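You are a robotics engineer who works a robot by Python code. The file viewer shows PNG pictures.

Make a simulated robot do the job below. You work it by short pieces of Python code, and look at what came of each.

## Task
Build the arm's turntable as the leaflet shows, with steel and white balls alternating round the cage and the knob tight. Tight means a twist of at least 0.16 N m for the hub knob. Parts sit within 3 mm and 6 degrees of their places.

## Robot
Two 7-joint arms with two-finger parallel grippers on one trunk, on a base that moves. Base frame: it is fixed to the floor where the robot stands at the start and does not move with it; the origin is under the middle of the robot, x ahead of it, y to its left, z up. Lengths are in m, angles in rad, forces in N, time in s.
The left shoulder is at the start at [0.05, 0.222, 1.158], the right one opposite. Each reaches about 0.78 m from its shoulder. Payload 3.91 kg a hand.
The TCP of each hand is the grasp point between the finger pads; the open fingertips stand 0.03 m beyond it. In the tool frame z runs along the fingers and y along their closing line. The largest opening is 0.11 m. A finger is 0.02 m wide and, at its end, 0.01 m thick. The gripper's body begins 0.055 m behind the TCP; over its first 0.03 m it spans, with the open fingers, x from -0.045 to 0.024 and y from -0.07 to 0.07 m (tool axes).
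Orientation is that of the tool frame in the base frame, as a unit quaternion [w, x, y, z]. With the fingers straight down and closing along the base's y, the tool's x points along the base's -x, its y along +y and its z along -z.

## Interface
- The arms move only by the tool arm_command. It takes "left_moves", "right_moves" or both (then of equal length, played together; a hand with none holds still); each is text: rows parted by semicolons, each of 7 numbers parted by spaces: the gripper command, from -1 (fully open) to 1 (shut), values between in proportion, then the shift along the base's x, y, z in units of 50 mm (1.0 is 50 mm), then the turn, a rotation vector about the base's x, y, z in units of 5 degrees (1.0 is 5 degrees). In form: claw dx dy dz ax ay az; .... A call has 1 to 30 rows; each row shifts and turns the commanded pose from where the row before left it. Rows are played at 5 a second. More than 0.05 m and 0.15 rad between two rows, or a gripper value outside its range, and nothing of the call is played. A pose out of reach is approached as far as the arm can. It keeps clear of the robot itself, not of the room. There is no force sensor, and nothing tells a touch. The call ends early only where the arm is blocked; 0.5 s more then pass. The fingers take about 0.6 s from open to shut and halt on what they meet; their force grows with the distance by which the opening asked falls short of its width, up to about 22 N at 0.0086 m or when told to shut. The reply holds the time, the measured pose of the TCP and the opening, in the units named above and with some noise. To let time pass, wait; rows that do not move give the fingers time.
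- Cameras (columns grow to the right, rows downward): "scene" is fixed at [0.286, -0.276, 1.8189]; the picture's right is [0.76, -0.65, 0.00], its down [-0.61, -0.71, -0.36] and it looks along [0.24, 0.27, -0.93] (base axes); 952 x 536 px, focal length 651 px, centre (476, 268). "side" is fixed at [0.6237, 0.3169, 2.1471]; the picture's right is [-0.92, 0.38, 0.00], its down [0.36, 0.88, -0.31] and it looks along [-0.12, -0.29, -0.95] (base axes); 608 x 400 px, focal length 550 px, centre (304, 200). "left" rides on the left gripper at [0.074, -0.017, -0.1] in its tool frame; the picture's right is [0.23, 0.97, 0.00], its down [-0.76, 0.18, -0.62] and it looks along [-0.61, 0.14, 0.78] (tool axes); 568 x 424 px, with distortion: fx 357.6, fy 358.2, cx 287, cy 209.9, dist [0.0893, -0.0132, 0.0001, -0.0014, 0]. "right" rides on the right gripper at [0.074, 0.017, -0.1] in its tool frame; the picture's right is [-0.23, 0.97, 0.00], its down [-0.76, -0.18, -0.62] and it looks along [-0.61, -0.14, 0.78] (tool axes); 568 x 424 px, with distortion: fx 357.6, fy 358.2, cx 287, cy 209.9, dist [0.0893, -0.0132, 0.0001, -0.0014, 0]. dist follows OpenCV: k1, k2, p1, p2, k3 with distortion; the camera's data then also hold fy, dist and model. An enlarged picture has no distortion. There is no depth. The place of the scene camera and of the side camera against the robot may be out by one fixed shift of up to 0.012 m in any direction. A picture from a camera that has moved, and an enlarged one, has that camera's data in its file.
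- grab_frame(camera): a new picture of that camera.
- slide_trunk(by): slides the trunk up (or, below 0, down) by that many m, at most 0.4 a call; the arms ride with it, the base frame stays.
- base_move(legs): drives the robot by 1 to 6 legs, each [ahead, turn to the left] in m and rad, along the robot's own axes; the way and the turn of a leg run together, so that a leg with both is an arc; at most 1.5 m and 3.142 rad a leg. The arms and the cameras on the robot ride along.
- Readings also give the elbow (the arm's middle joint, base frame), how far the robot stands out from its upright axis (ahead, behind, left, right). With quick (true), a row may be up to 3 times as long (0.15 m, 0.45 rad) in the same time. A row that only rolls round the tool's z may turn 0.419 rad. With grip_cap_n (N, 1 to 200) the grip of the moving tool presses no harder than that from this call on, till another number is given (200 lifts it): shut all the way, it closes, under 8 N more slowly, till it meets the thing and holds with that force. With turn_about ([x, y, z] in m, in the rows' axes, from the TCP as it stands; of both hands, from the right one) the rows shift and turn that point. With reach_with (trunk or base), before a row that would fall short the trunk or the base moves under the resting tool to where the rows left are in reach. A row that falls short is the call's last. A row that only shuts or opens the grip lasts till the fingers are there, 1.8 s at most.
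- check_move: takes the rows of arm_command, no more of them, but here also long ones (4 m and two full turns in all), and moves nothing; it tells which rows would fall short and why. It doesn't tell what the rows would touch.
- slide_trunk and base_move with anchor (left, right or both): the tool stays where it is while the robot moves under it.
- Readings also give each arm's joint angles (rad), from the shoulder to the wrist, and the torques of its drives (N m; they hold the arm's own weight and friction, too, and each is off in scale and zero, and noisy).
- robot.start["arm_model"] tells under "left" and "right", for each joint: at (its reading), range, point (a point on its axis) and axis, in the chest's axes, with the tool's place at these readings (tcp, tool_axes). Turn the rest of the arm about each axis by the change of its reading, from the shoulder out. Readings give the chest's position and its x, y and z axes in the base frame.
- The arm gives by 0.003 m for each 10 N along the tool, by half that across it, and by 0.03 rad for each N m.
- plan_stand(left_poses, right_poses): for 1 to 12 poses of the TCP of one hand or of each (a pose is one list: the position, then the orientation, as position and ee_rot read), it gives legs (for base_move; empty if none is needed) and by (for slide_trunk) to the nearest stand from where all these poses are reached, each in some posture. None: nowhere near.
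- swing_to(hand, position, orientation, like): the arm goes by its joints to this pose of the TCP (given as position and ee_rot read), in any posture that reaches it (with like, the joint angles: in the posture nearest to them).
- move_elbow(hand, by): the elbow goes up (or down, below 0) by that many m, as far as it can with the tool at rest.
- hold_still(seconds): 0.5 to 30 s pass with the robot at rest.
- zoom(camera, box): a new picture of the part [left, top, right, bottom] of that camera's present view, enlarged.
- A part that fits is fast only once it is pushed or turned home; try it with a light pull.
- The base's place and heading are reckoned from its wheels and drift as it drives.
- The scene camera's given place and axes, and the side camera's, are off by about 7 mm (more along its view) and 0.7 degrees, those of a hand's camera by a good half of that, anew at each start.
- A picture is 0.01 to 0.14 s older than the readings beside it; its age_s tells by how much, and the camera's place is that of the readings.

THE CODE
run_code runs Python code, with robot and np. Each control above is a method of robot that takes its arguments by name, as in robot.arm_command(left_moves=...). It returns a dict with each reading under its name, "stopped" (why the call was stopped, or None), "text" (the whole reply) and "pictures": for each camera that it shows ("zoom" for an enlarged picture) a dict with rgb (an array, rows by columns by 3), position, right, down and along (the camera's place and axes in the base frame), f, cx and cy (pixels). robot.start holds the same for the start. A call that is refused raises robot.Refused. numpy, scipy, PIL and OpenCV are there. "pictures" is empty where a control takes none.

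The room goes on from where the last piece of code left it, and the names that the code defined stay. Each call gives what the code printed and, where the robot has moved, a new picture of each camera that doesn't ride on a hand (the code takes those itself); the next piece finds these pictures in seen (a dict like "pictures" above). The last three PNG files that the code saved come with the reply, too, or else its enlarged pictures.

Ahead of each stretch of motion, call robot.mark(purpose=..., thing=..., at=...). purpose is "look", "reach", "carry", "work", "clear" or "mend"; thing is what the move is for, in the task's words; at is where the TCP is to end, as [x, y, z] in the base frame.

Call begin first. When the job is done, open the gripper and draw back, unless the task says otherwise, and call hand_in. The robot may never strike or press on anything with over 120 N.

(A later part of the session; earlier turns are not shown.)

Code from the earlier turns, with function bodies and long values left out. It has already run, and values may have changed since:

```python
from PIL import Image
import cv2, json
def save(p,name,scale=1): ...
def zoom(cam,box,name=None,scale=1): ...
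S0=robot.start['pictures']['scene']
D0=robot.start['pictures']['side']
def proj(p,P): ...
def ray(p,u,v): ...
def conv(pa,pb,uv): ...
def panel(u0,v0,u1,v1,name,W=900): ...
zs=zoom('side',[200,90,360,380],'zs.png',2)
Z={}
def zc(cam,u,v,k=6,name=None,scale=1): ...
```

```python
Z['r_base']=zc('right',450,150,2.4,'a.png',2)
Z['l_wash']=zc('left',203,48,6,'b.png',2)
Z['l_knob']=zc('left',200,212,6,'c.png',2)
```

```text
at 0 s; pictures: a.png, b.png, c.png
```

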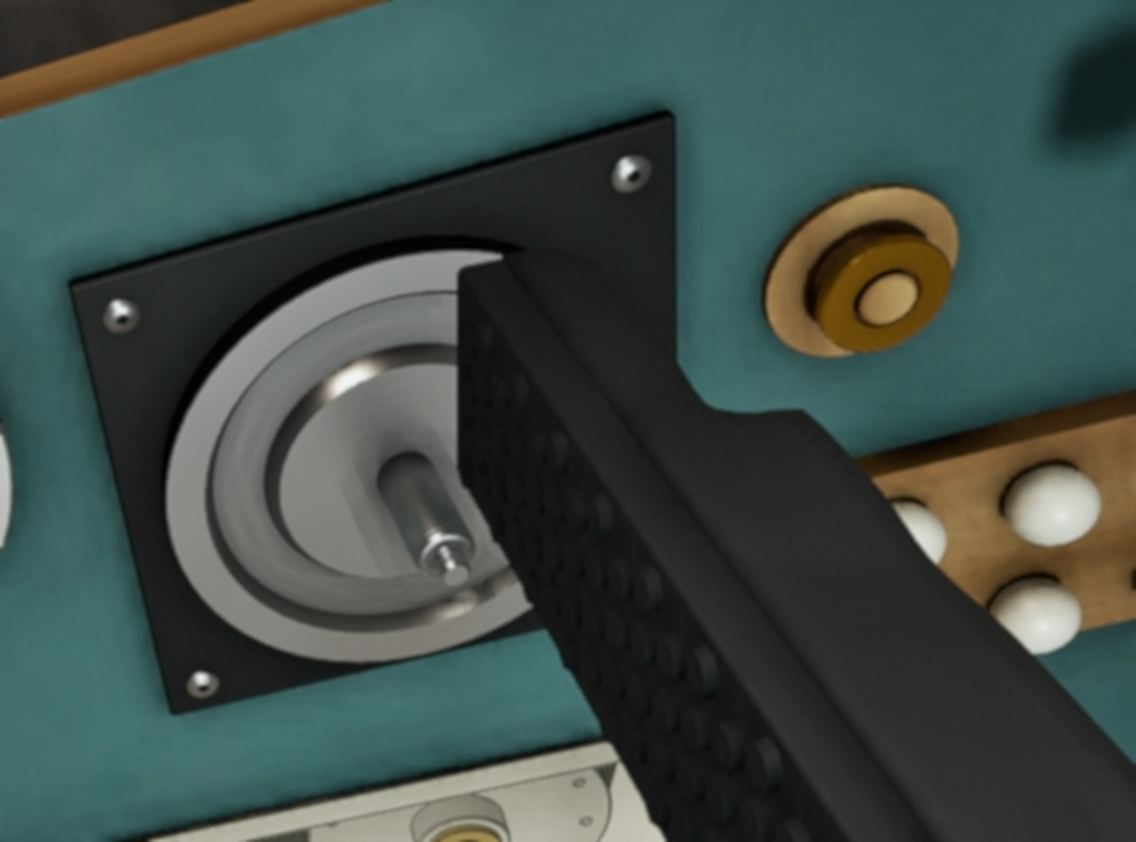

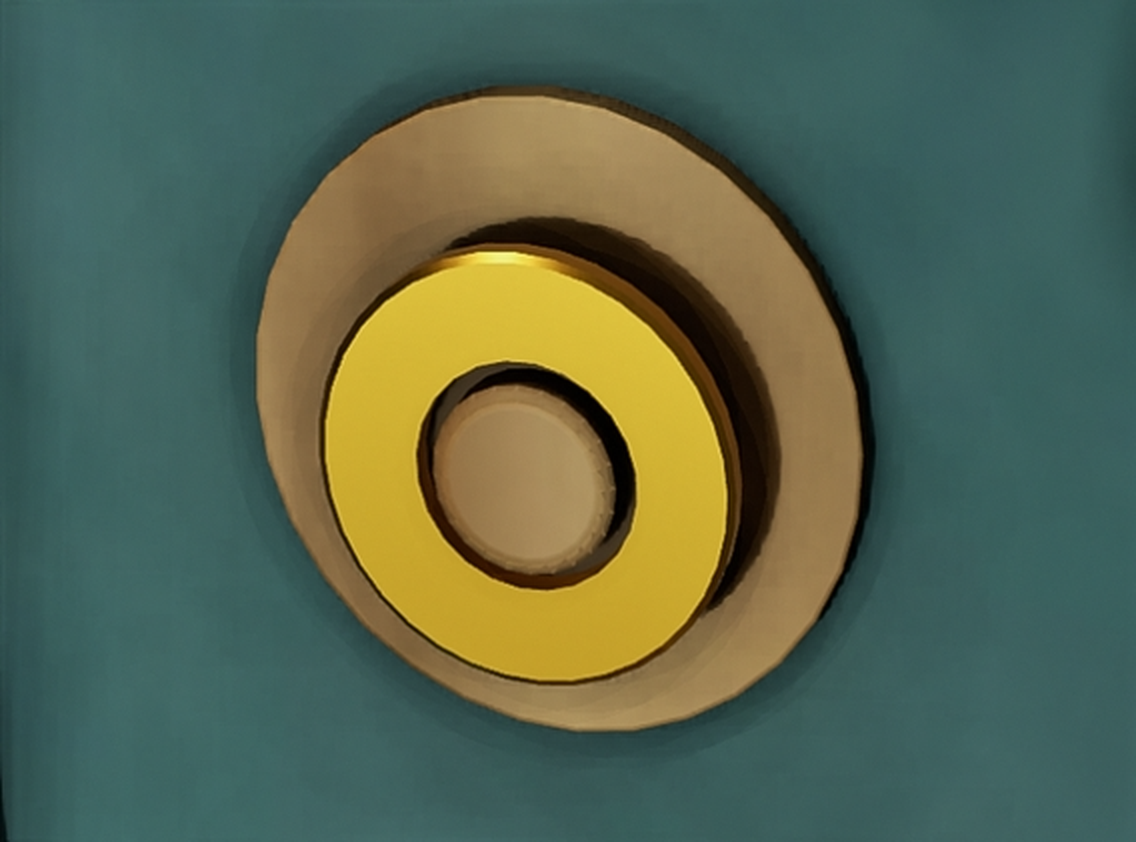

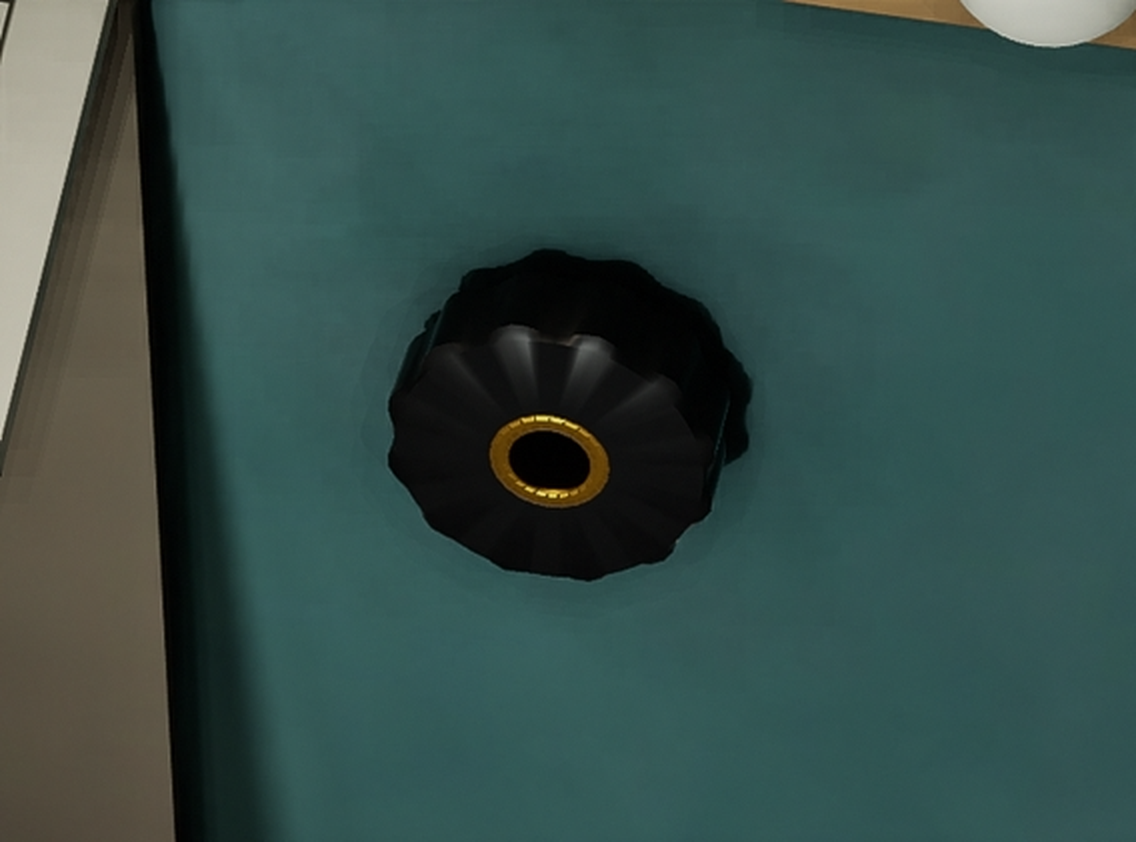

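```python
from scipy.spatial.transform import Rotation as Rot
from scipy.optimize import least_squares
sc={k:(1.5 if k[0]=='s' else 2) for k in Z}
OBS=[]
def ob(key,d,s=None,w=1):
    s=s or sc[key]
    for n,(u,v) in d.items(): OBS.append((Z[key],n,u/s,v/s,w))
ob('s_base',dict(A=(360,389),B=(714,67.5),C=(1068,387),D=(714,731),top=(712,305),wash=(338.5,110)))
ob('d_base',dict(D=(720,92),C=(286,296),B=(495,725),A=(938,510),top=(606,346)))
ob('l_base',dict(C=(57,595),top=(168,380)))
ob('r_base',dict(D=(121,318),A=(632,175),C=(203,686),top=(455,574),wash=(885,296),w01=(1052,505)))
ob('s_ball',dict(s13=(514,108),s03=(409,195),s12=(611.5,194.5),s02=(507,283),w11=(710,282.5),w01=(606,372.5),w10=(811,372),w00=(707,463.5),knob=(1032,224),wash=(512.5,673.5),B=(888,631.5),t13=(515,44),t03=(319,208),t00=(714,567),t10=(909,393)))
ob('d_ball',dict(w00=(630.5,273.5),w10=(506.5,334.5),w01=(691.5,398.5),w11=(566.5,460.5),s02=(752.5,526),s12=(627,589.5),s03=(815.5,655.5),s13=(689,720),knob=(249.5,432),wash=(862.5,131),B=(523,81),t00=(656,191),t10=(424,305),t03=(902,691)))
ob('l_ball',dict(w00=(377,449.5),w10=(374,570.5),w01=(520.5,470),w11=(508.5,589),s02=(660,489.5),s12=(641,607),s03=(798.5,510),s13=(771,625),knob=(346.5,759.5),wash=(356,146),t00=(312,365),t10=(314,596),t03=(877,451),t13=(821,666)))
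ob('l_wash',dict(wash=(526.5,475)));ob('l_knob',dict(knob=(549.5,460.5)))
ob('s_pl',dict(ph=(438.5,243),ch=(1003,512),D=(115,61),p0=(379,64),p1=(482.5,64.5),p2=(573.5,115.5),p3=(629,204),p4=(633,308),p5=(583.5,399.5),p6=(492,452.5),p7=(385,452),p8=(291,396.5),p9=(237.5,304),p10=(237.5,200),p11=(289.5,113),
   c0=(952.5,353),c1=(1077.5,380),c2=(1156,487.5),c3=(1141,615.5),c4=(1039,687.5),c5=(910,659),c6=(832.5,548),c7=(851,421.5)))
ob('d_pl',dict(ph=(782,544.5),ch=(419.5,216),p0=(679.5,699),p1=(620,632.5),p2=(605.5,547.5),p3=(638.5,467.5),p4=(709.5,412.5),p5=(799.5,397),p6=(885,425),p7=(944.5,490),p8=(961.5,574.5),p9=(930,656),p10=(859,713),p11=(766.5,728.5),
   c7=(396,355.5),c0=(307,304),c1=(287,209),c2=(346,127),c3=(450,105),c4=(538.5,155),c5=(561,248.5),c6=(502,332.5)),w=1)
ob('r_pl',dict(ph=(759.5,357),ch=(275.5,648.5)))
def tri(obs,corr=None):
    A=np.zeros((3,3));b=np.zeros(3)
    for p,n,u,v,w in obs:
        d=ray(p,u,v);M=np.eye(3)-np.outer(d,d);A+=M;b+=M@p['position']
    return np.linalg.solve(A,b)
names=sorted({o[1] for o in OBS})
for n in names:
    o=[x for x in OBS if x[1]==n]
    if len({x[0]['cam'] for x in o})>1:
        P=tri(o); print(n,P.round(4),[ (x[0]['cam'],round(1000*np.linalg.norm(np.cross(P-x[0]['position'],ray(x[0],x[2],x[3]))),1)) for x in o])
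```

```text
A [0.4421 0.0677 0.8685] [('scene', np.float64(12.3)), ('side', np.float64(3.4)), ('right', np.float64(11.6))]
B [0.5688 0.0823 0.8726] [('scene', np.float64(7.3)), ('side', np.float64(7.2)), ('scene', np.float64(7.3)), ('side', np.float64(7.3))]
C [ 0.5827 -0.0486  0.8614] [('scene', np.float64(9.7)), ('side', np.float64(4.6)), ('left', np.float64(7.4)), ('right', np.float64(9.7))]
D [ 0.448  -0.0595  0.8763] [('scene', np.float64(6.6)), ('side', np.float64(7.0)), ('right', np.float64(10.0)), ('scene', np.float64(6.5))]
c0 [ 0.5712 -0.2762  0.9014] [('scene', np.float64(19.9)), ('side', np.float64(19.9))]
c1 [ 0.5739 -0.2981  0.9319] [('scene', np.float64(11.7)), ('side', np.float64(11.7))]
c2 [ 0.5574 -0.3228  0.9369] [('scene', np.float64(0.2)), ('side', np.float64(0.2))]
c3 [ 0.5307 -0.3377  0.9126] [('scene', np.float64(10.0)), ('side', np.float64(10.0))]
c4 [ 0.5083 -0.3354  0.8664] [('scene', np.float64(11.8)), ('side', np.float64(11.8))]
c5 [ 0.5036 -0.3149  0.8258] [('scene', np.float64(3.5)), ('side', np.float64(3.5))]
c6 [ 0.5211 -0.287   0.8221] [('scene', np.float64(10.1)), ('side', np.float64(10.1))]
c7 [ 0.5496 -0.2706  0.8569] [('scene', np.float64(19.8)), ('side', np.float64(19.8))]
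ch [ 0.5407 -0.3056  0.8927] [('scene', np.float64(4.6)), ('side', np.float64(4.2)), ('right', np.float64(0.6))]
knob [0.6777 0.1483 0.8754] [('scene', np.float64(7.5)), ('side', np.float64(8.6)), ('left', np.float64(1.5)), ('left', np.float64(1.2))]
p0 [ 0.5109 -0.1165  0.8938] [('scene', np.float64(19.2)), ('side', np.float64(19.2))]
p1 [ 0.5242 -0.137   0.914 ] [('scene', np.float64(16.0)), ('side', np.float64(16.0))]
p10 [ 0.4606 -0.1096  0.8477] [('scene', np.float64(14.9)), ('side', np.float64(14.9))]
p11 [ 0.4878 -0.1062  0.8699] [('scene', np.float64(19.0)), ('side', np.float64(19.0))]
p2 [ 0.5245 -0.1622  0.9264] [('scene', np.float64(10.1)), ('side', np.float64(10.1))]
p3 [ 0.5123 -0.1856  0.9289] [('scene', np.float64(2.9)), ('side', np.float64(2.9))]
p4 [ 0.4906 -0.2017  0.9206] [('scene', np.float64(3.8)), ('side', np.float64(3.8))]
p5 [ 0.4648 -0.2067  0.9018] [('scene', np.float64(8.5)), ('side', np.float64(8.5))]
p6 [ 0.441  -0.1988  0.8761] [('scene', np.float64(9.5)), ('side', np.float64(9.5))]
p7 [ 0.4258 -0.1792  0.8503] [('scene', np.float64(6.5)), ('side', np.float64(6.5))]
p8 [ 0.4241 -0.1525  0.8346] [('scene', np.float64(0.0)), ('side', np.float64(0.0))]
p9 [ 0.437  -0.1268  0.8341] [('scene', np.float64(8.0)), ('side', np.float64(8.0))]
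ph [ 0.4767 -0.1592  0.9018] [('scene', np.float64(6.4)), ('side', np.float64(4.4)), ('right', np.float64(4.4))]
s02 [0.5554 0.2244 0.8867] [('scene', np.float64(9.1)), ('side', np.float64(7.7)), ('left', np.float64(2.7))]
s03 [0.5527 0.2628 0.8869] [('scene', np.float64(10.1)), ('side', np.float64(7.7)), ('left', np.float64(4.4))]
s12 [0.5943 0.2275 0.8852] [('scene', np.float64(8.9)), ('side', np.float64(8.0)), ('left', np.float64(2.9))]
s13 [0.5916 0.2659 0.8854] [('scene', np.float64(9.9)), ('side', np.float64(7.9)), ('left', np.float64(4.5))]
t00 [0.5459 0.1278 0.875 ] [('scene', np.float64(7.6)), ('side', np.float64(7.0)), ('left', np.float64(2.2))]
t03 [0.5339 0.28   0.8797] [('scene', np.float64(10.8)), ('side', np.float64(7.4)), ('left', np.float64(5.2))]
t10 [0.6193 0.1331 0.8734] [('scene', np.float64(7.1)), ('side', np.float64(7.9)), ('left', np.float64(1.0))]
t13 [0.589  0.2745 0.9064] [('scene', np.float64(1.8)), ('left', np.float64(1.8))]
top [0.514  0.0108 0.9189] [('scene', np.float64(11.0)), ('side', np.float64(3.7)), ('left', np.float64(7.3)), ('right', np.float64(10.8))]
w00 [0.5614 0.1481 0.8848] [('scene', np.float64(7.7)), ('side', np.float64(7.5)), ('left', np.float64(0.9))]
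w01 [0.5621 0.1835 0.8762] [('right', np.float64(12.4)), ('scene', np.float64(13.9)), ('side', np.float64(2.8)), ('left', np.float64(2.6))]
w10 [0.6002 0.1508 0.8836] [('scene', np.float64(7.5)), ('side', np.float64(8.0)), ('left', np.float64(0.6))]
w11 [0.597  0.1891 0.8848] [('scene', np.float64(8.1)), ('side', np.float64(8.0)), ('left', np.float64(1.4))]
wash [0.4865 0.1337 0.8761] [('scene', np.float64(10.9)), ('right', np.float64(15.7)), ('scene', np.float64(10.9)), ('side', np.float64(4.3)), ('left', np.float64(5.3)), ('left', np.float64(5.3))]
at 0 s; pictures: none, as the robot has not moved
```

```python
import re
CAMS=['scene','side','left','right']
def corr_pic(p,c):
    # c: 6-vector: shift (in camera axes: right,down,along), rotvec (camera axes)
    Rm=np.stack([p['right'],p['down'],p['along']],1)
    U,_,Vt=np.linalg.svd(Rm); Rm=U@Vt
    R2=Rm@Rot.from_rotvec(c[3:6]).as_matrix()
    q=dict(p); q['position']=p['position']+Rm@c[:3]; q['right'],q['down'],q['along']=R2.T
    return q
def BA(OBS,extra=None,verbose=True,sig=0.6):
    names=[n for n in sorted({o[1] for o in OBS}) if len({id(x[0]) if x[0]['cam'] in('left','right') and False else (x[0]['cam'],tuple(np.round(x[0]['position'],2))) for x in OBS if x[1]==n})>1]
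    idx={n:i for i,n in enumerate(names)}
    O=[o for o in OBS if o[1] in idx]
    P0=np.array([tri([x for x in O if x[1]==n]) for n in names])
    pics={id(o[0]):o[0] for o in O}
    def unpack(x): return {c:x[6*i:6*i+6] for i,c in enumerate(CAMS)},x[24:27],x[27:].reshape(-1,3)
    def res(x):
        cs,sh,P=unpack(x); r=[]
        pc={k:corr_pic(p,cs[p['cam']]) for k,p in pics.items()}
        for p,n,u,v,w in O:
            r+=list((proj(pc[id(p)],P[idx[n]])[0]-[u,v])*w/sig)
        for c in CAMS:
            if c in('scene','side'):
                p=S0 if c=='scene' else D0
                Rm=np.stack([p['right'],p['down'],p['along']],1)
                r+=list((cs[c][:3]-Rm.T@sh)/[0.004,0.004,0.008])+list(cs[c][3:]/0.007)
            else: r+=list(cs[c][:3]/[0.0023,0.0023,0.004])+list(cs[c][3:]/0.004)
        r+=list(sh/0.006)
        if extra: r+=list(extra({n:P[i] for n,i in idx.items()},cs))
        return np.array(r)
    x0=np.concatenate([np.zeros(27),P0.ravel()])
    s=least_squares(res,x0,x_scale=0.001)
    cs,sh,P=unpack(s.x)
    cov=np.linalg.inv(s.jac.T@s.jac); sd=np.sqrt(np.diag(cov))
    if verbose:
        print('cost',s.cost,len(O))
        for i,c in enumerate(CAMS): print(c,(cs[c]*1000).round(1),(sd[6*i:6*i+6]*1000).round(1))
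        print('shift',sh)
        rr=s.fun[:2*len(O)].reshape(-1,2)*sig
        for o,e in zip(O,rr):
            if np.linalg.norm(e)>1.2: print('  big',o[0]['cam'],o[1],e.round(1))
    return cs,{n:P[i] for n,i in idx.items()},{n:sd[27+3*i:30+3*i] for n,i in idx.items()}
O1=[o for o in OBS if not re.match(r'[cp]\d',o[1]) and o[1]!='t13']
def level(P,cs):
    r=[]
    for g in (['A','B','C','D'],['w00','w01','w10','w11','s02','s03','s12','s13'],[f'p{i}' for i in range(12)]):
        z=np.array([P[n][2] for n in g if n in P])
        if len(z): r+=list((z-z.mean())/0.0003)
    return r
cs,P,sd=BA(O1,level)
for n in P: print(n,P[n].round(4),(sd[n]*1000).round(1))
```

```text
cost 14.355196855660816 69
scene [ 8.8 -0.1 10.7 -2.4 14.3  3.7] [3.3 2.9 4.7 2.8 2.9 2.5]
side [-6.4  2.7 -1.8 -3.2 -3.9 -6.4] [4.3 4.1 6.7 3.1 3.1 2.6]
left [-1.4  1.4 -2.   0.1 -0.1 -4.9] [1.9 1.8 2.9 2.7 2.7 2.3]
right [ 1.  -2.2 -1.8  2.5 -1.2  2.3] [1.9 1.8 2.7 2.9 2.6 2.3]
shift [ 0.00602443 -0.00195696 -0.0030425 ]
A [0.4548 0.0672 0.8461] [2.5 1.9 4.1]
B [0.5864 0.0769 0.8461] [3.1 1.9 4.1]
C [ 0.5961 -0.0548  0.8458] [3.1 2.  4.1]
D [ 0.4644 -0.0646  0.8459] [2.6 2.  4.1]
ch [ 0.5578 -0.3184  0.8654] [3.1 3.2 4.1]
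knob [0.6977 0.1438 0.8538] [3.7 2.1 4.1]
ph [ 0.4922 -0.1668  0.8733] [2.7 2.3 4. ]
s02 [0.5727 0.2233 0.8581] [3.  2.3 4.1]
s03 [0.5697 0.2634 0.8581] [3.  2.5 4.1]
s12 [0.6127 0.2263 0.8581] [3.2 2.3 4.1]
s13 [0.6098 0.2663 0.8581] [3.2 2.5 4.1]
t00 [0.5624 0.1222 0.8484] [3.  2.  4.1]
t03 [0.5503 0.2815 0.8497] [3.  2.6 4.2]
t10 [0.6379 0.1278 0.8488] [3.3 2.1 4.1]
top [0.5255 0.006  0.9049] [2.7 1.8 3.7]
w00 [0.5786 0.1434 0.8582] [3.  2.  4.1]
w01 [0.5756 0.1834 0.8582] [3.  2.1 4.1]
w10 [0.6184 0.1463 0.8582] [3.2 2.1 4.1]
w11 [0.6155 0.1863 0.8582] [3.2 2.2 4.1]
wash [0.4994 0.1301 0.8554] [2.7 1.9 4. ]
at 0 s; pictures: none, as the robot has not moved
```

```python
def hit(p,u,v,z):
    d=ray(p,u,v); return p['position']+d*(z-p['position'][2])/d[2]
def CP(p): return corr_pic(p,cs[p['cam']])
# rematch
O2=list(O1)
for pre,z in (('p',0.855),('c',0.855)):
    a=[o for o in OBS if re.match(pre+r'\d',o[1]) and o[0]['cam']=='scene']
    b=[o for o in OBS if re.match(pre+r'\d',o[1]) and o[0]['cam']=='side']
    Pa=np.array([hit(CP(o[0]),o[2],o[3],z) for o in a])
    O2+=a
    for o in b:
        q=hit(CP(o[0]),o[2],o[3],z); i=np.argmin(np.linalg.norm(Pa-q,axis=1)); O2.append((o[0],a[i][1],o[2],o[3],1))
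    if pre=='p':
        for u,v in [(686,124),(814,120),(925,175),(985,269),(982,371),(922,456),(825,503),(713,506),(612,463),(545,382),(532,280),(582,184)]:
            q=hit(CP(Z['r_pl']),u/2,v/2,z); i=np.argmin(np.linalg.norm(Pa-q,axis=1)); O2.append((Z['r_pl'],a[i][1],u/2,v/2,1))
    else:
        for u,v in [(308.5,501),(419.5,567.5),(444,664),(377,732.5),(259,740)]:
            q=hit(CP(Z['r_pl']),u/2,v/2,z); i=np.argmin(np.linalg.norm(Pa-q,axis=1)); O2.append((Z['r_pl'],a[i][1],u/2,v/2,.5))
cs,P,sd=BA(O2,level)
for n in P: print(n,P[n].round(4),(sd[n]*1000).round(1))
```

```text
cost 18.573888904163386 126
scene [ 7.8 -1.2  9.7 -3.6 15.6  3.2] [3.1 2.6 4.5 2.5 2.6 2.4]
side [-6.8  3.3 -2.4 -2.6 -3.9 -7.1] [4.  3.8 6.7 2.8 2.8 2.5]
left [-1.5  1.2 -1.9 -0.1 -0.  -5.5] [1.9 1.8 2.8 2.7 2.6 2.3]
right [ 1.  -2.2 -1.9  2.5 -1.7  2.3] [1.9 1.8 2.6 2.5 2.4 2.2]
shift [ 0.00621735 -0.00112304 -0.002489  ]
A [0.455  0.067  0.8459] [2.5 1.8 4. ]
B [0.5867 0.0768 0.8459] [3.  1.9 4. ]
C [ 0.5964 -0.055   0.8455] [3.1 2.  4. ]
D [ 0.4646 -0.0649  0.8457] [2.5 1.9 4. ]
c0 [ 0.5814 -0.2803  0.8557] [3.1 2.9 4.1]
c1 [ 0.6019 -0.308   0.8557] [3.2 3.1 4.1]
c2 [ 0.5967 -0.3421  0.8558] [3.2 3.3 4.1]
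c3 [ 0.5691 -0.3627  0.8556] [3.1 3.4 4.2]
c4 [ 0.535  -0.3577  0.8554] [2.9 3.3 4.2]
c5 [ 0.5145 -0.3299  0.8554] [2.8 3.2 4.2]
c6 [ 0.5195 -0.2958  0.8557] [2.8 3.  4.1]
c7 [ 0.5472 -0.2752  0.8556] [2.9 2.9 4.1]
ch [ 0.5583 -0.319   0.8648] [3.  3.1 4. ]
knob [0.6981 0.1437 0.8535] [3.6 2.1 4.1]
p0 [ 0.5175 -0.1171  0.8591] [2.7 2.1 4. ]
p1 [ 0.5392 -0.1363  0.8592] [2.8 2.2 4. ]
p10 [ 0.4617 -0.1203  0.8591] [2.5 2.1 4. ]
p11 [ 0.4891 -0.1112  0.8591] [2.6 2.1 4. ]
p2 [ 0.5484 -0.1638  0.8591] [2.9 2.3 4. ]
p3 [ 0.5426 -0.1922  0.8591] [2.9 2.4 4. ]
p4 [ 0.5234 -0.2139  0.8591] [2.8 2.5 4. ]
p5 [ 0.4959 -0.2231  0.8591] [2.7 2.6 4. ]
p6 [ 0.4674 -0.2172  0.8591] [2.6 2.5 4. ]
p7 [ 0.4458 -0.1981  0.8591] [2.5 2.4 4. ]
p8 [ 0.4367 -0.1704  0.8591] [2.5 2.3 4. ]
p9 [ 0.4424 -0.142   0.8591] [2.5 2.2 4. ]
ph [ 0.4925 -0.1672  0.8729] [2.6 2.3 3.9]
s02 [0.5729 0.2232 0.8578] [3.  2.3 4. ]
s03 [0.5699 0.2633 0.8578] [3.  2.4 4. ]
s12 [0.613  0.2262 0.8578] [3.2 2.3 4. ]
s13 [0.61   0.2663 0.8578] [3.2 2.5 4. ]
t00 [0.5627 0.1221 0.8481] [2.9 2.  4. ]
t03 [0.5505 0.2814 0.8494] [2.9 2.5 4.1]
t10 [0.6382 0.1277 0.8485] [3.3 2.  4.1]
top [0.5258 0.0059 0.9048] [2.7 1.8 3.6]
w00 [0.5788 0.1433 0.8579] [3. 2. 4.]
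w01 [0.5758 0.1833 0.8579] [3.  2.1 4. ]
w10 [0.6187 0.1462 0.8579] [3.2 2.  4. ]
w11 [0.6157 0.1862 0.8579] [3.2 2.2 4. ]
wash [0.4996 0.1299 0.8552] [2.6 1.9 3.9]
at 0 s; pictures: none, as the robot has not moved
```

```python
from scipy.ndimage import map_coordinates, gaussian_filter
def circ(c,r,th,n=None):
    c=np.asarray(c,float)
    if n is None: e1,e2=np.array([1,0,0.]),np.array([0,1,0.])
    else:
        n=np.asarray(n)/np.linalg.norm(n); e1=np.cross([0,1,0],n); e1/=np.linalg.norm(e1); e2=np.cross(n,e1)
    return c+r*(np.outer(np.cos(th),e1)+np.outer(np.sin(th),e2))
def overlay(p,circs,name=None,scale=2,pts=(),crop=None):
    im=np.array(Image.fromarray(p['rgb']).resize((int(p['rgb'].shape[1]*scale),int(p['rgb'].shape[0]*scale)),Image.BICUBIC))
    cols=[(255,0,0),(0,255,0),(0,128,255),(255,0,255),(255,255,0),(0,255,255)]
    for i,cc in enumerate(circs):
        uv=proj(p,circ(cc[0],cc[1],np.linspace(0,2*np.pi,90),cc[2] if len(cc)>2 else None))*scale-0.5
        for q in uv:
            if abs(q).max()<1e4: cv2.circle(im,(int(round(q[0]*16)),int(round(q[1]*16))),14,cols[i%6],-1,cv2.LINE_AA,4)
    for q in pts:
        uv=proj(p,q)[0]*scale-0.5
        cv2.drawMarker(im,(int(round(uv[0])),int(round(uv[1]))),(255,0,0),cv2.MARKER_CROSS,14,1)
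    if crop is not None: im=im[crop[1]:crop[3],crop[0]:crop[2]]
    if name: Image.fromarray(im).save(name)
    return im
def circ_from_px(items,guess,fixz=None):
    # items: list of (pic, [(u,v),...], scale); fit horizontal circle
    def res(x):
        r=[]
        z=fixz if fixz is not None else x[2]
        for p,uvs,s in items:
            for u,v in uvs:
                q=hit(p,u/s,v/s,z); r.append(np.linalg.norm(q[:2]-x[:2])-x[3])
        r.append((x[2]-guess[2])*1e-3)
        return np.array(r)*1000
    s=least_squares(res,guess,x_scale=1e-3)
    return s.x.round(4),np.abs(s.fun).max().round(2)
# radii by horizontal extents
def rad(key,uvs,c,s=None):
    s=s or sc[key]; p=CP(Z[key])
    return [round(1000*np.linalg.norm(hit(p,u/s,v/s,c[2])[:2]-c[:2]),2) for u,v in uvs]
print('platter hub',rad('s_pl',[(367,243),(511,243),(438,173),(438,315)],P['ph']),'bore',rad('s_pl',[(408.5,243),(468.5,243),(438,213.5),(438,273)],P['ph']))
print('platter',rad('s_pl',[(196,260),(673,260),(434,25),(434,495)],np.r_[P['ph'][:2],0.8591]))
print('cage hub',rad('s_pl',[(942,512),(1064,512),(1003,450),(1003,575)],P['ch']),'bore',rad('s_pl',[(972.5,512),(1033.5,512),(1003,481),(1003,544)],P['ch']))
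print('cage',rad('s_pl',[(757,515),(1234,530),(985,281),(1003,766)],np.r_[P['ch'][:2],0.8556]))
print('cage hole',rad('s_pl',[(910.5,353),(994.5,353),(952,311),(952,395)],P['c0']), np.linalg.norm(P['c0']-P['c4'])/2)
print('washer',rad('l_wash',[(325,440),(727,510),(500,262),(555,681)],P['wash']),rad('l_wash',[(417,460),(636,490),(512,362),(543,589)],P['wash']))
print('knob',rad('l_knob',[(389,460),(710,512),(590,579),(510,325)],P['knob']-[0,0,.001]),rad('l_knob',[(510,457),(590,464),(490,455),(610,466)],P['knob']))
print('ball',39.5/1.5/Z['s_ball']['f']*np.linalg.norm(P['w10']-S0['position']), 37.5/2/Z['d_ball']['f']*np.linalg.norm(P['w10']-D0['position']))
print('stud',rad('s_base',[(697,305),(727,305)],P['top']),'spindle',rad('s_base',[(682,320),(744,320)],P['top']-[0,0,.011]))
# heights on the spindle axis
def zaxis(key,u,v,xy,r,s=None):
    # z at which ray passes at radius r from axis (both solutions)
    s=s or sc[key]; p=CP(Z[key]); d=ray(p,u/s,v/s); o=p['position']
    a=d[:2]@d[:2]; b=2*d[:2]@(o[:2]-xy); c=(o[:2]-xy)@(o[:2]-xy)-r*r
    D=b*b-4*a*c
    if D<0: D=0
    return [(o[2]+d[2]*(-b+sg*np.sqrt(D))/2/a).round(4) for sg in(-1,1)]
print('race outer',circ_from_px([(CP(Z['s_base']),[(461,383),(967,383),(714,146),(714,620)],1.5),(CP(Z['d_base']),[(363,398),(856,398),(609,159),(609,638)],2),(CP(Z['l_base']),[(790,390),(500,679),(700,100),(200,598)],2),(CP(Z['r_base']),[(166,495),(360,661),(450,250)],2)],[0.5258,0.006,0.857,0.068]))
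print('race inner',circ_from_px([(CP(Z['s_base']),[(582,378),(846,378),(714,255),(714,501)],1.5),(CP(Z['d_base']),[(481,394),(738,394),(609,269),(609,520)],2),(CP(Z['l_base']),[(581,350),(425,500),(250,26),(103,170)],2)],[0.5258,0.006,0.857,0.035]))
print('groove floor',circ_from_px([(CP(Z['s_base']),[(570,383),(858,383),(714,251),(714,520)],1.5),(CP(Z['d_base']),[(470,398),(749,398),(609,264),(609,535)],2),(CP(Z['l_base']),[(618,340),(450,507)],2)],[0.5258,0.006,0.857,0.035]))
print('table z by tray corner',zaxis('l_ball',320,351,P['t00'][:2],0),zaxis('s_ball',715,583,P['t00'][:2],0))
print('shoulder',zaxis('l_base',203,356,P['top'][:2],0))
Z['l_top']=zc('left',40,70,6,'a.png',2)
Z['s_top']=zc('scene',459,262,12,'b.png',1.5)
Z['r_top']=zc('right',416,172,8,'c.png',2)
```

```text
platter hub [np.float64(19.33), np.float64(19.75), np.float64(19.37), np.float64(19.72)] bore [np.float64(8.07), np.float64(8.21), np.float64(8.11), np.float64(8.27)]
platter [np.float64(65.54), np.float64(65.6), np.float64(65.4), np.float64(65.52)]
cage hub [np.float64(16.32), np.float64(16.31), np.float64(16.58), np.float64(16.46)] bore [np.float64(8.17), np.float64(8.15), np.float64(8.31), np.float64(8.34)]
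cage [np.float64(64.23), np.float64(64.2), np.float64(64.42), np.float64(64.47)]
cage hole [np.float64(11.53), np.float64(11.51), np.float64(11.63), np.float64(11.51)] 0.04510897742771841
washer [np.float64(15.36), np.float64(15.42), np.float64(15.23), np.float64(15.64)] [np.float64(8.37), np.float64(8.39), np.float64(8.17), np.float64(8.56)]
knob [np.float64(17.73), np.float64(18.08), np.float64(17.94), np.float64(17.7)] [np.float64(4.21), np.float64(4.35), np.float64(6.34), np.float64(6.49)]
ball 0.011139516587008975 0.011093336533342418
stud [np.float64(3.84), np.float64(3.66)] spindle [np.float64(7.8), np.float64(7.87)]
race outer (array([0.5257, 0.0059, 0.8547, 0.0664]), np.float64(1.48))
race inner (array([0.5257, 0.006 , 0.8546, 0.0346]), np.float64(0.41))
groove floor (array([0.5257, 0.006 , 0.8492, 0.0378]), np.float64(0.28))
table z by tray corner [np.float64(0.8384), np.float64(0.8384)] [np.float64(0.8383), np.float64(0.8383)]
shoulder [np.float64(0.8953), np.float64(0.8953)]
at 0 s; pictures: a.png, b.png, c.png
```

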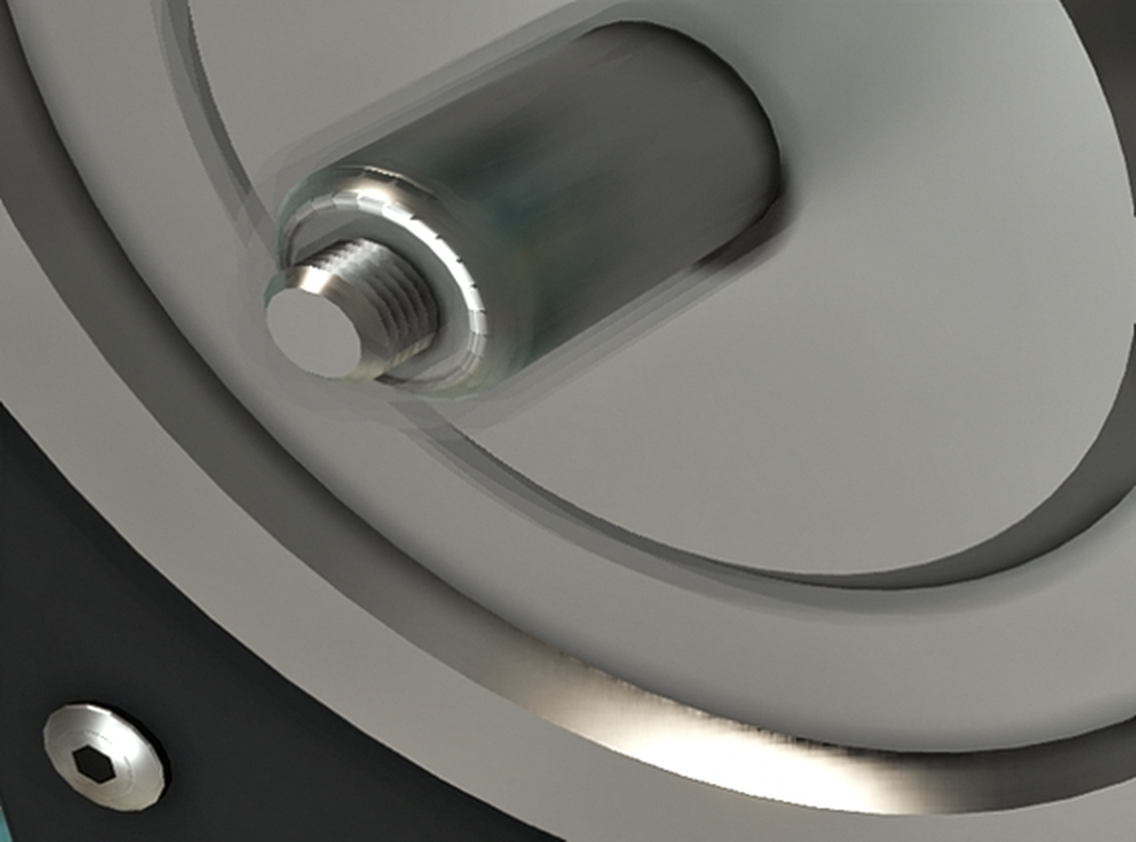

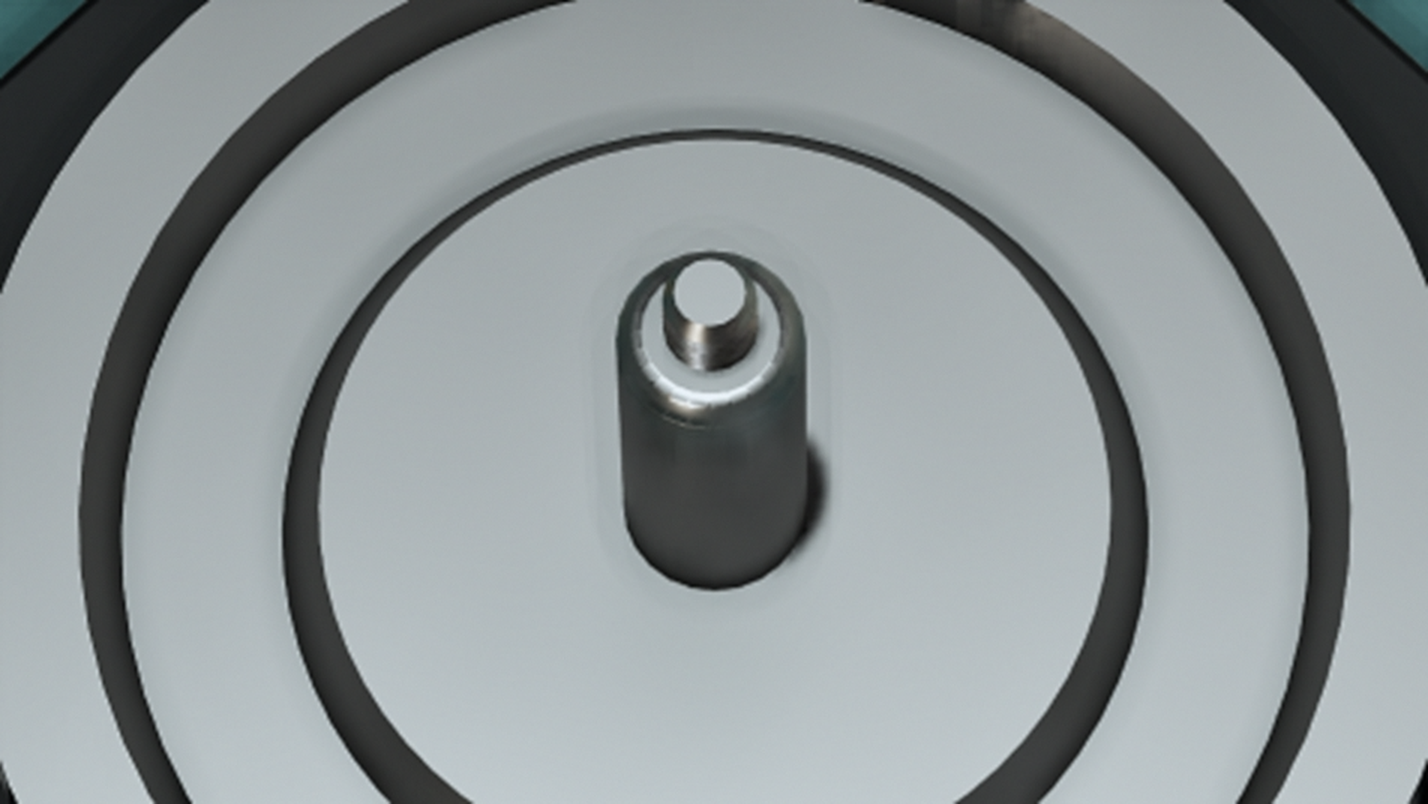

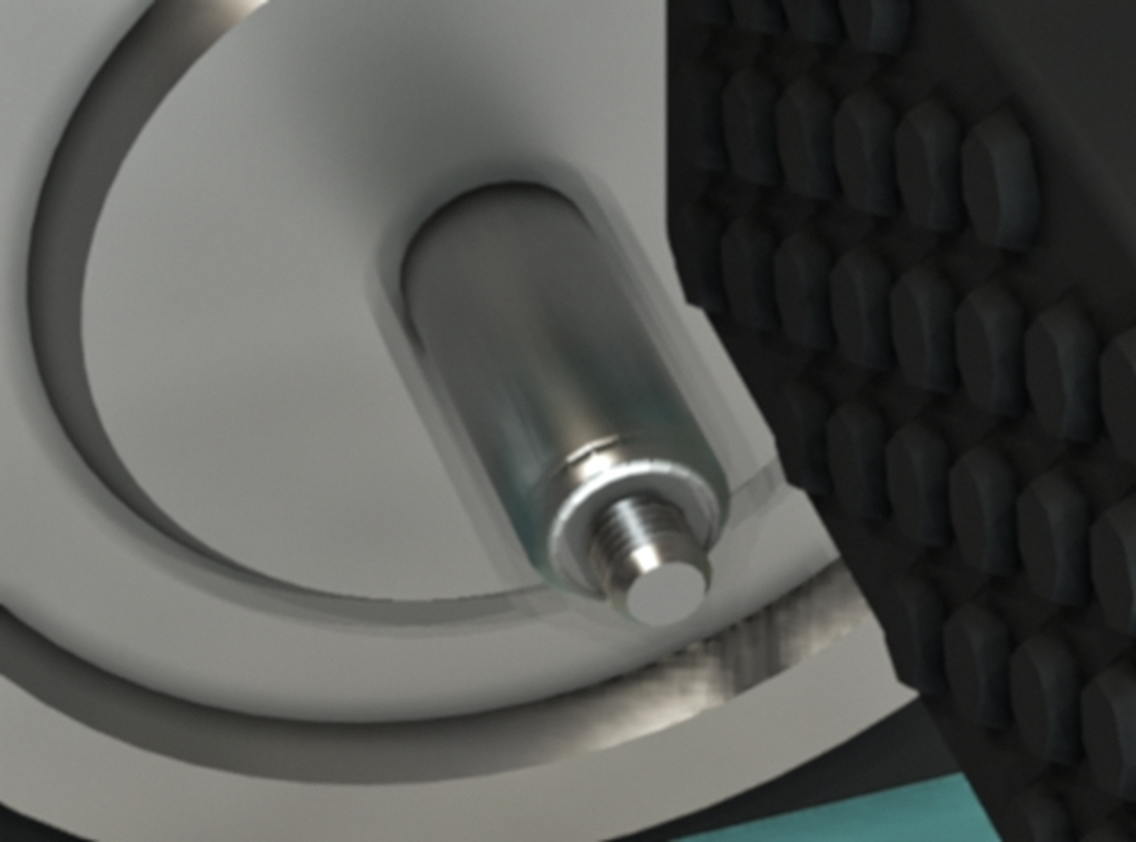

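```python
def tool_R(q): return Rot.from_quat([q[1],q[2],q[3],q[0]]).as_matrix()
st=robot.start
S0['cam']='scene';D0['cam']='side'
for n,a,b in [('TL',(562,28),(187,301)),('TR',(823,229),(105.5,121)),('BR',(678,362),(196,141.5)),('BL',(482,188),(262,289))]:
    print(n,tri([(CP(S0),n,*a,1),(CP(D0),n,*b,1)]).round(3))
print('stand foot',hit(CP(zs|{'cam':'side'}),353/2,648/2,0.838).round(3),hit(CP(zs|{'cam':'side'}),557/2,550/2,0.838).round(3))
print('TL2',tri([(CP(S0),n,562,28,1),(CP(zs|{'cam':'side'}),n,331/2,586/2,1)]).round(3),'TR2',tri([(CP(S0),n,823,229,1),(CP(zs|{'cam':'side'}),n,126/2,85/2,1)]).round(3))
Z['l_f1']=zc('left',125,135,4,'a.png',2)
Z['l_f2']=zc('left',435,200,4,'b.png',2)
Z['s_f']=zc('scene',340,140,8,'c.png',1.5)
```

```text
TL [0.79  0.104 1.108]
TR [ 0.828 -0.316  1.101]
BR [ 0.675 -0.323  0.852]
BL [0.651 0.093 0.841]
stand foot [0.842 0.106 0.838] [0.652 0.093 0.838]
TL2 [0.799 0.104 1.103] TR2 [ 0.829 -0.316  1.101]
at 0 s; pictures: a.png, b.png, c.png
```

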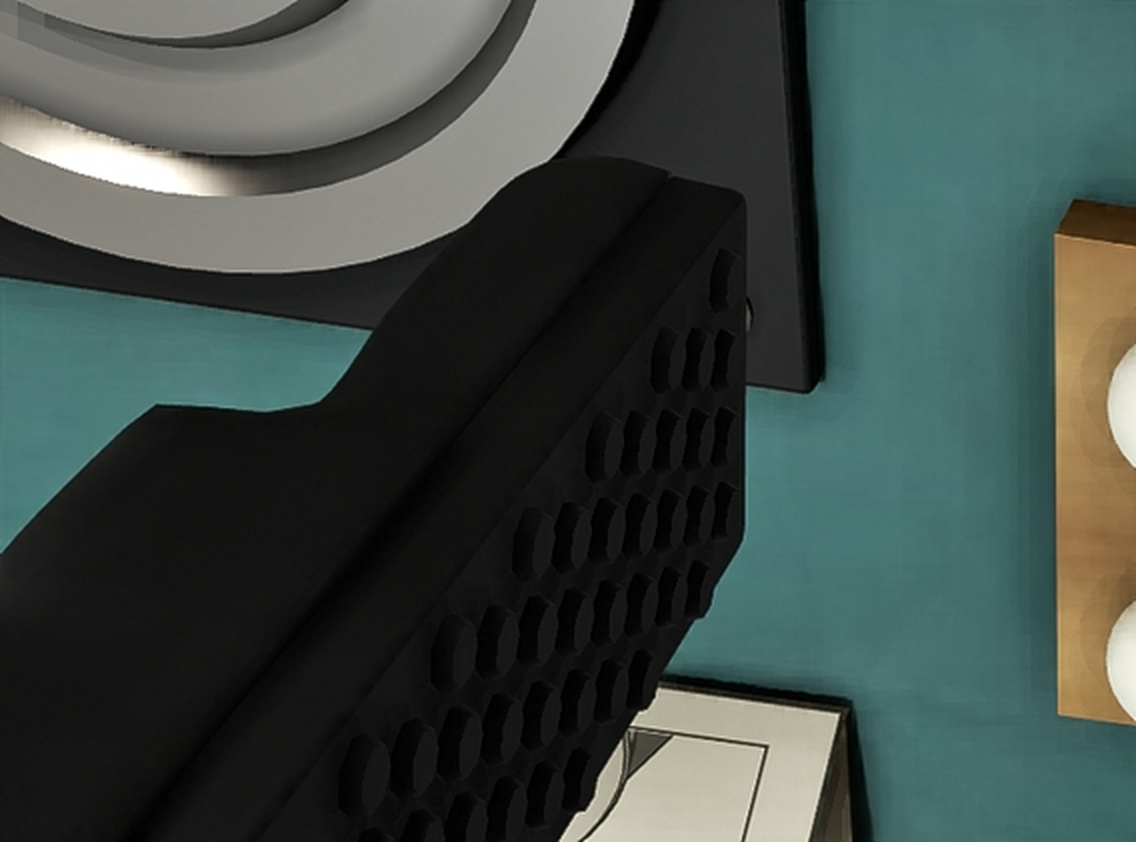

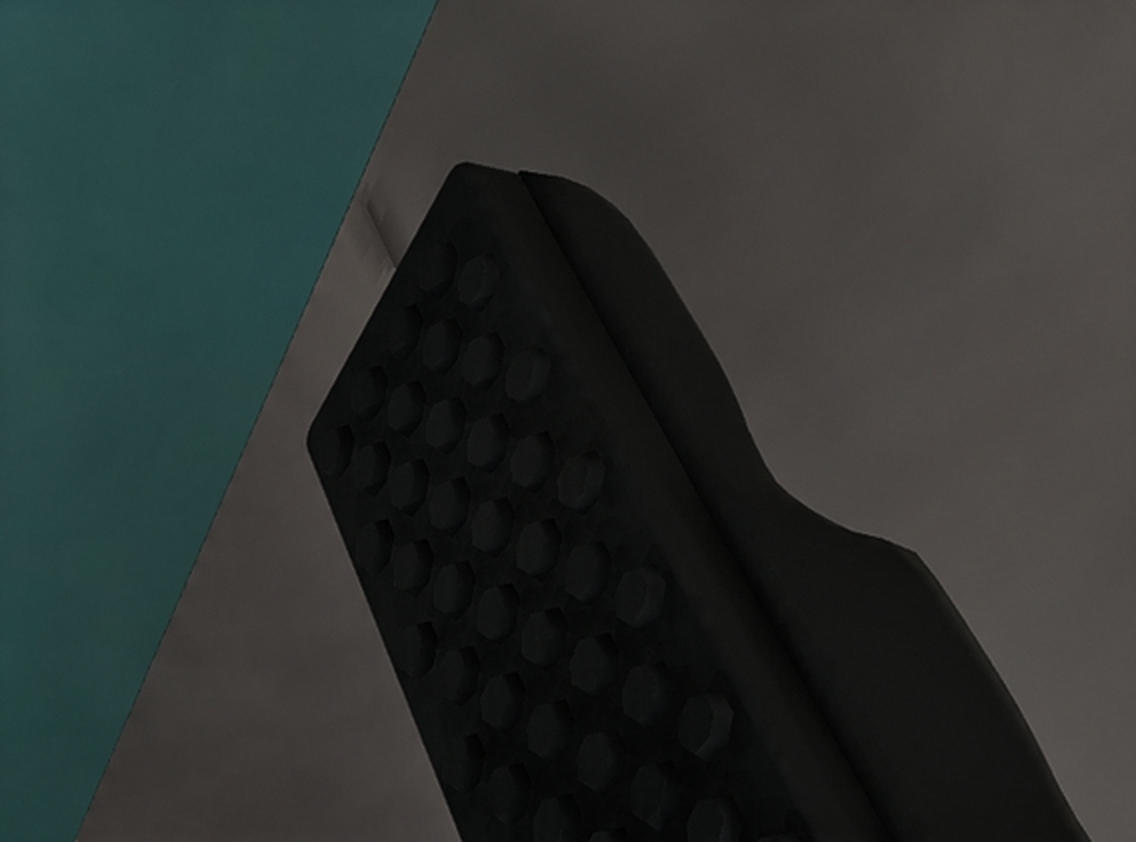

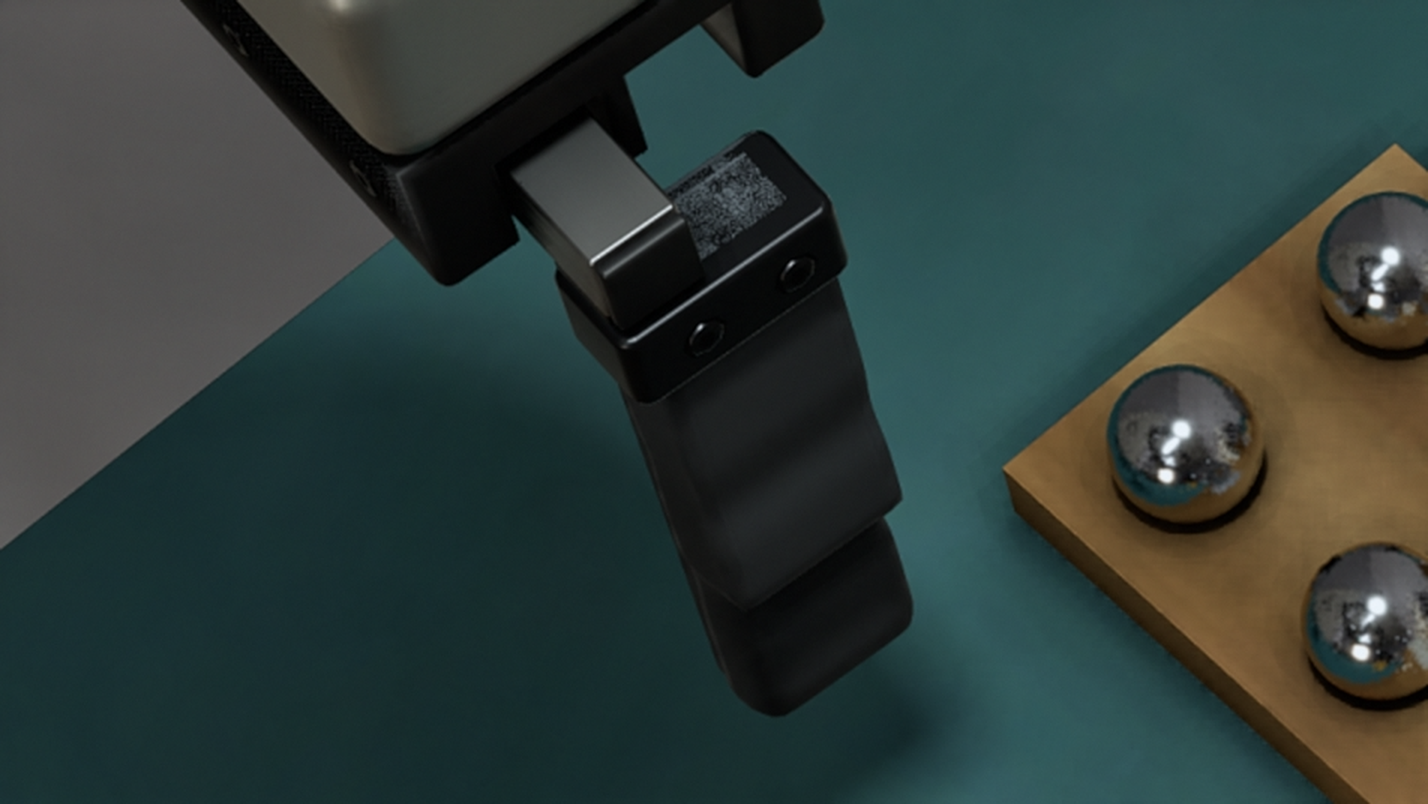

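```python
def to_tool(p,pos,q):
    Rm=tool_R(q); o=dict(p)
    o['position']=Rm.T@(p['position']-np.array(pos))
    for k in('right','down','along'): o[k]=Rm.T@p[k]
    return o
def hit_ax(p,u,v,ax,val):
    d=ray(p,u,v); return p['position']+d*(val-p['position'][ax])/d[ax]
for nm,f in (('raw',lambda p:p),('corr',CP)):
    a=to_tool(f(Z['l_f1']),st['left_position'],st['left_ee_rot']); b=to_tool(f(Z['l_f2']),st['left_position'],st['left_ee_rot'])
    print(nm,a['position'].round(4))
    print([ (hit_ax(a,u/2,v/2,2,0.03)*1000).round(1) for u,v in [(746,193),(745,540),(670,176)]],[(hit_ax(b,u/2,v/2,2,0.03)*1000).round(1) for u,v in [(459,159),(304,441),(519,172)]])
Z['r_f1']=zc('right',130,205,4,'a.png',2)
Z['r_f2']=zc('right',450,145,4,'b.png',2)
Z['d_f']=zc('side',382,115,8,'c.png',2)
```

```text
raw [ 0.0737 -0.0154 -0.0984]
[array([ 10.1, -52.5,  30. ]), array([ -8.6, -52.6,  30. ]), array([ 10.1, -55.9,  30. ])] [array([ 8.9, 56.1, 30. ]), array([-10.2,  56. ,  30. ]), array([ 8.9, 59.5, 30. ])]
corr [ 0.0736 -0.0169 -0.1006]
[array([  8.4, -54.9,  30. ]), array([-10.6, -54.9,  30. ]), array([  8.5, -58.3,  30. ])] [array([ 7.9, 55.6, 30. ]), array([-11.5,  55.6,  30. ]), array([ 7.9, 59.1, 30. ])]
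at 0 s; pictures: a.png, b.png, c.png
```

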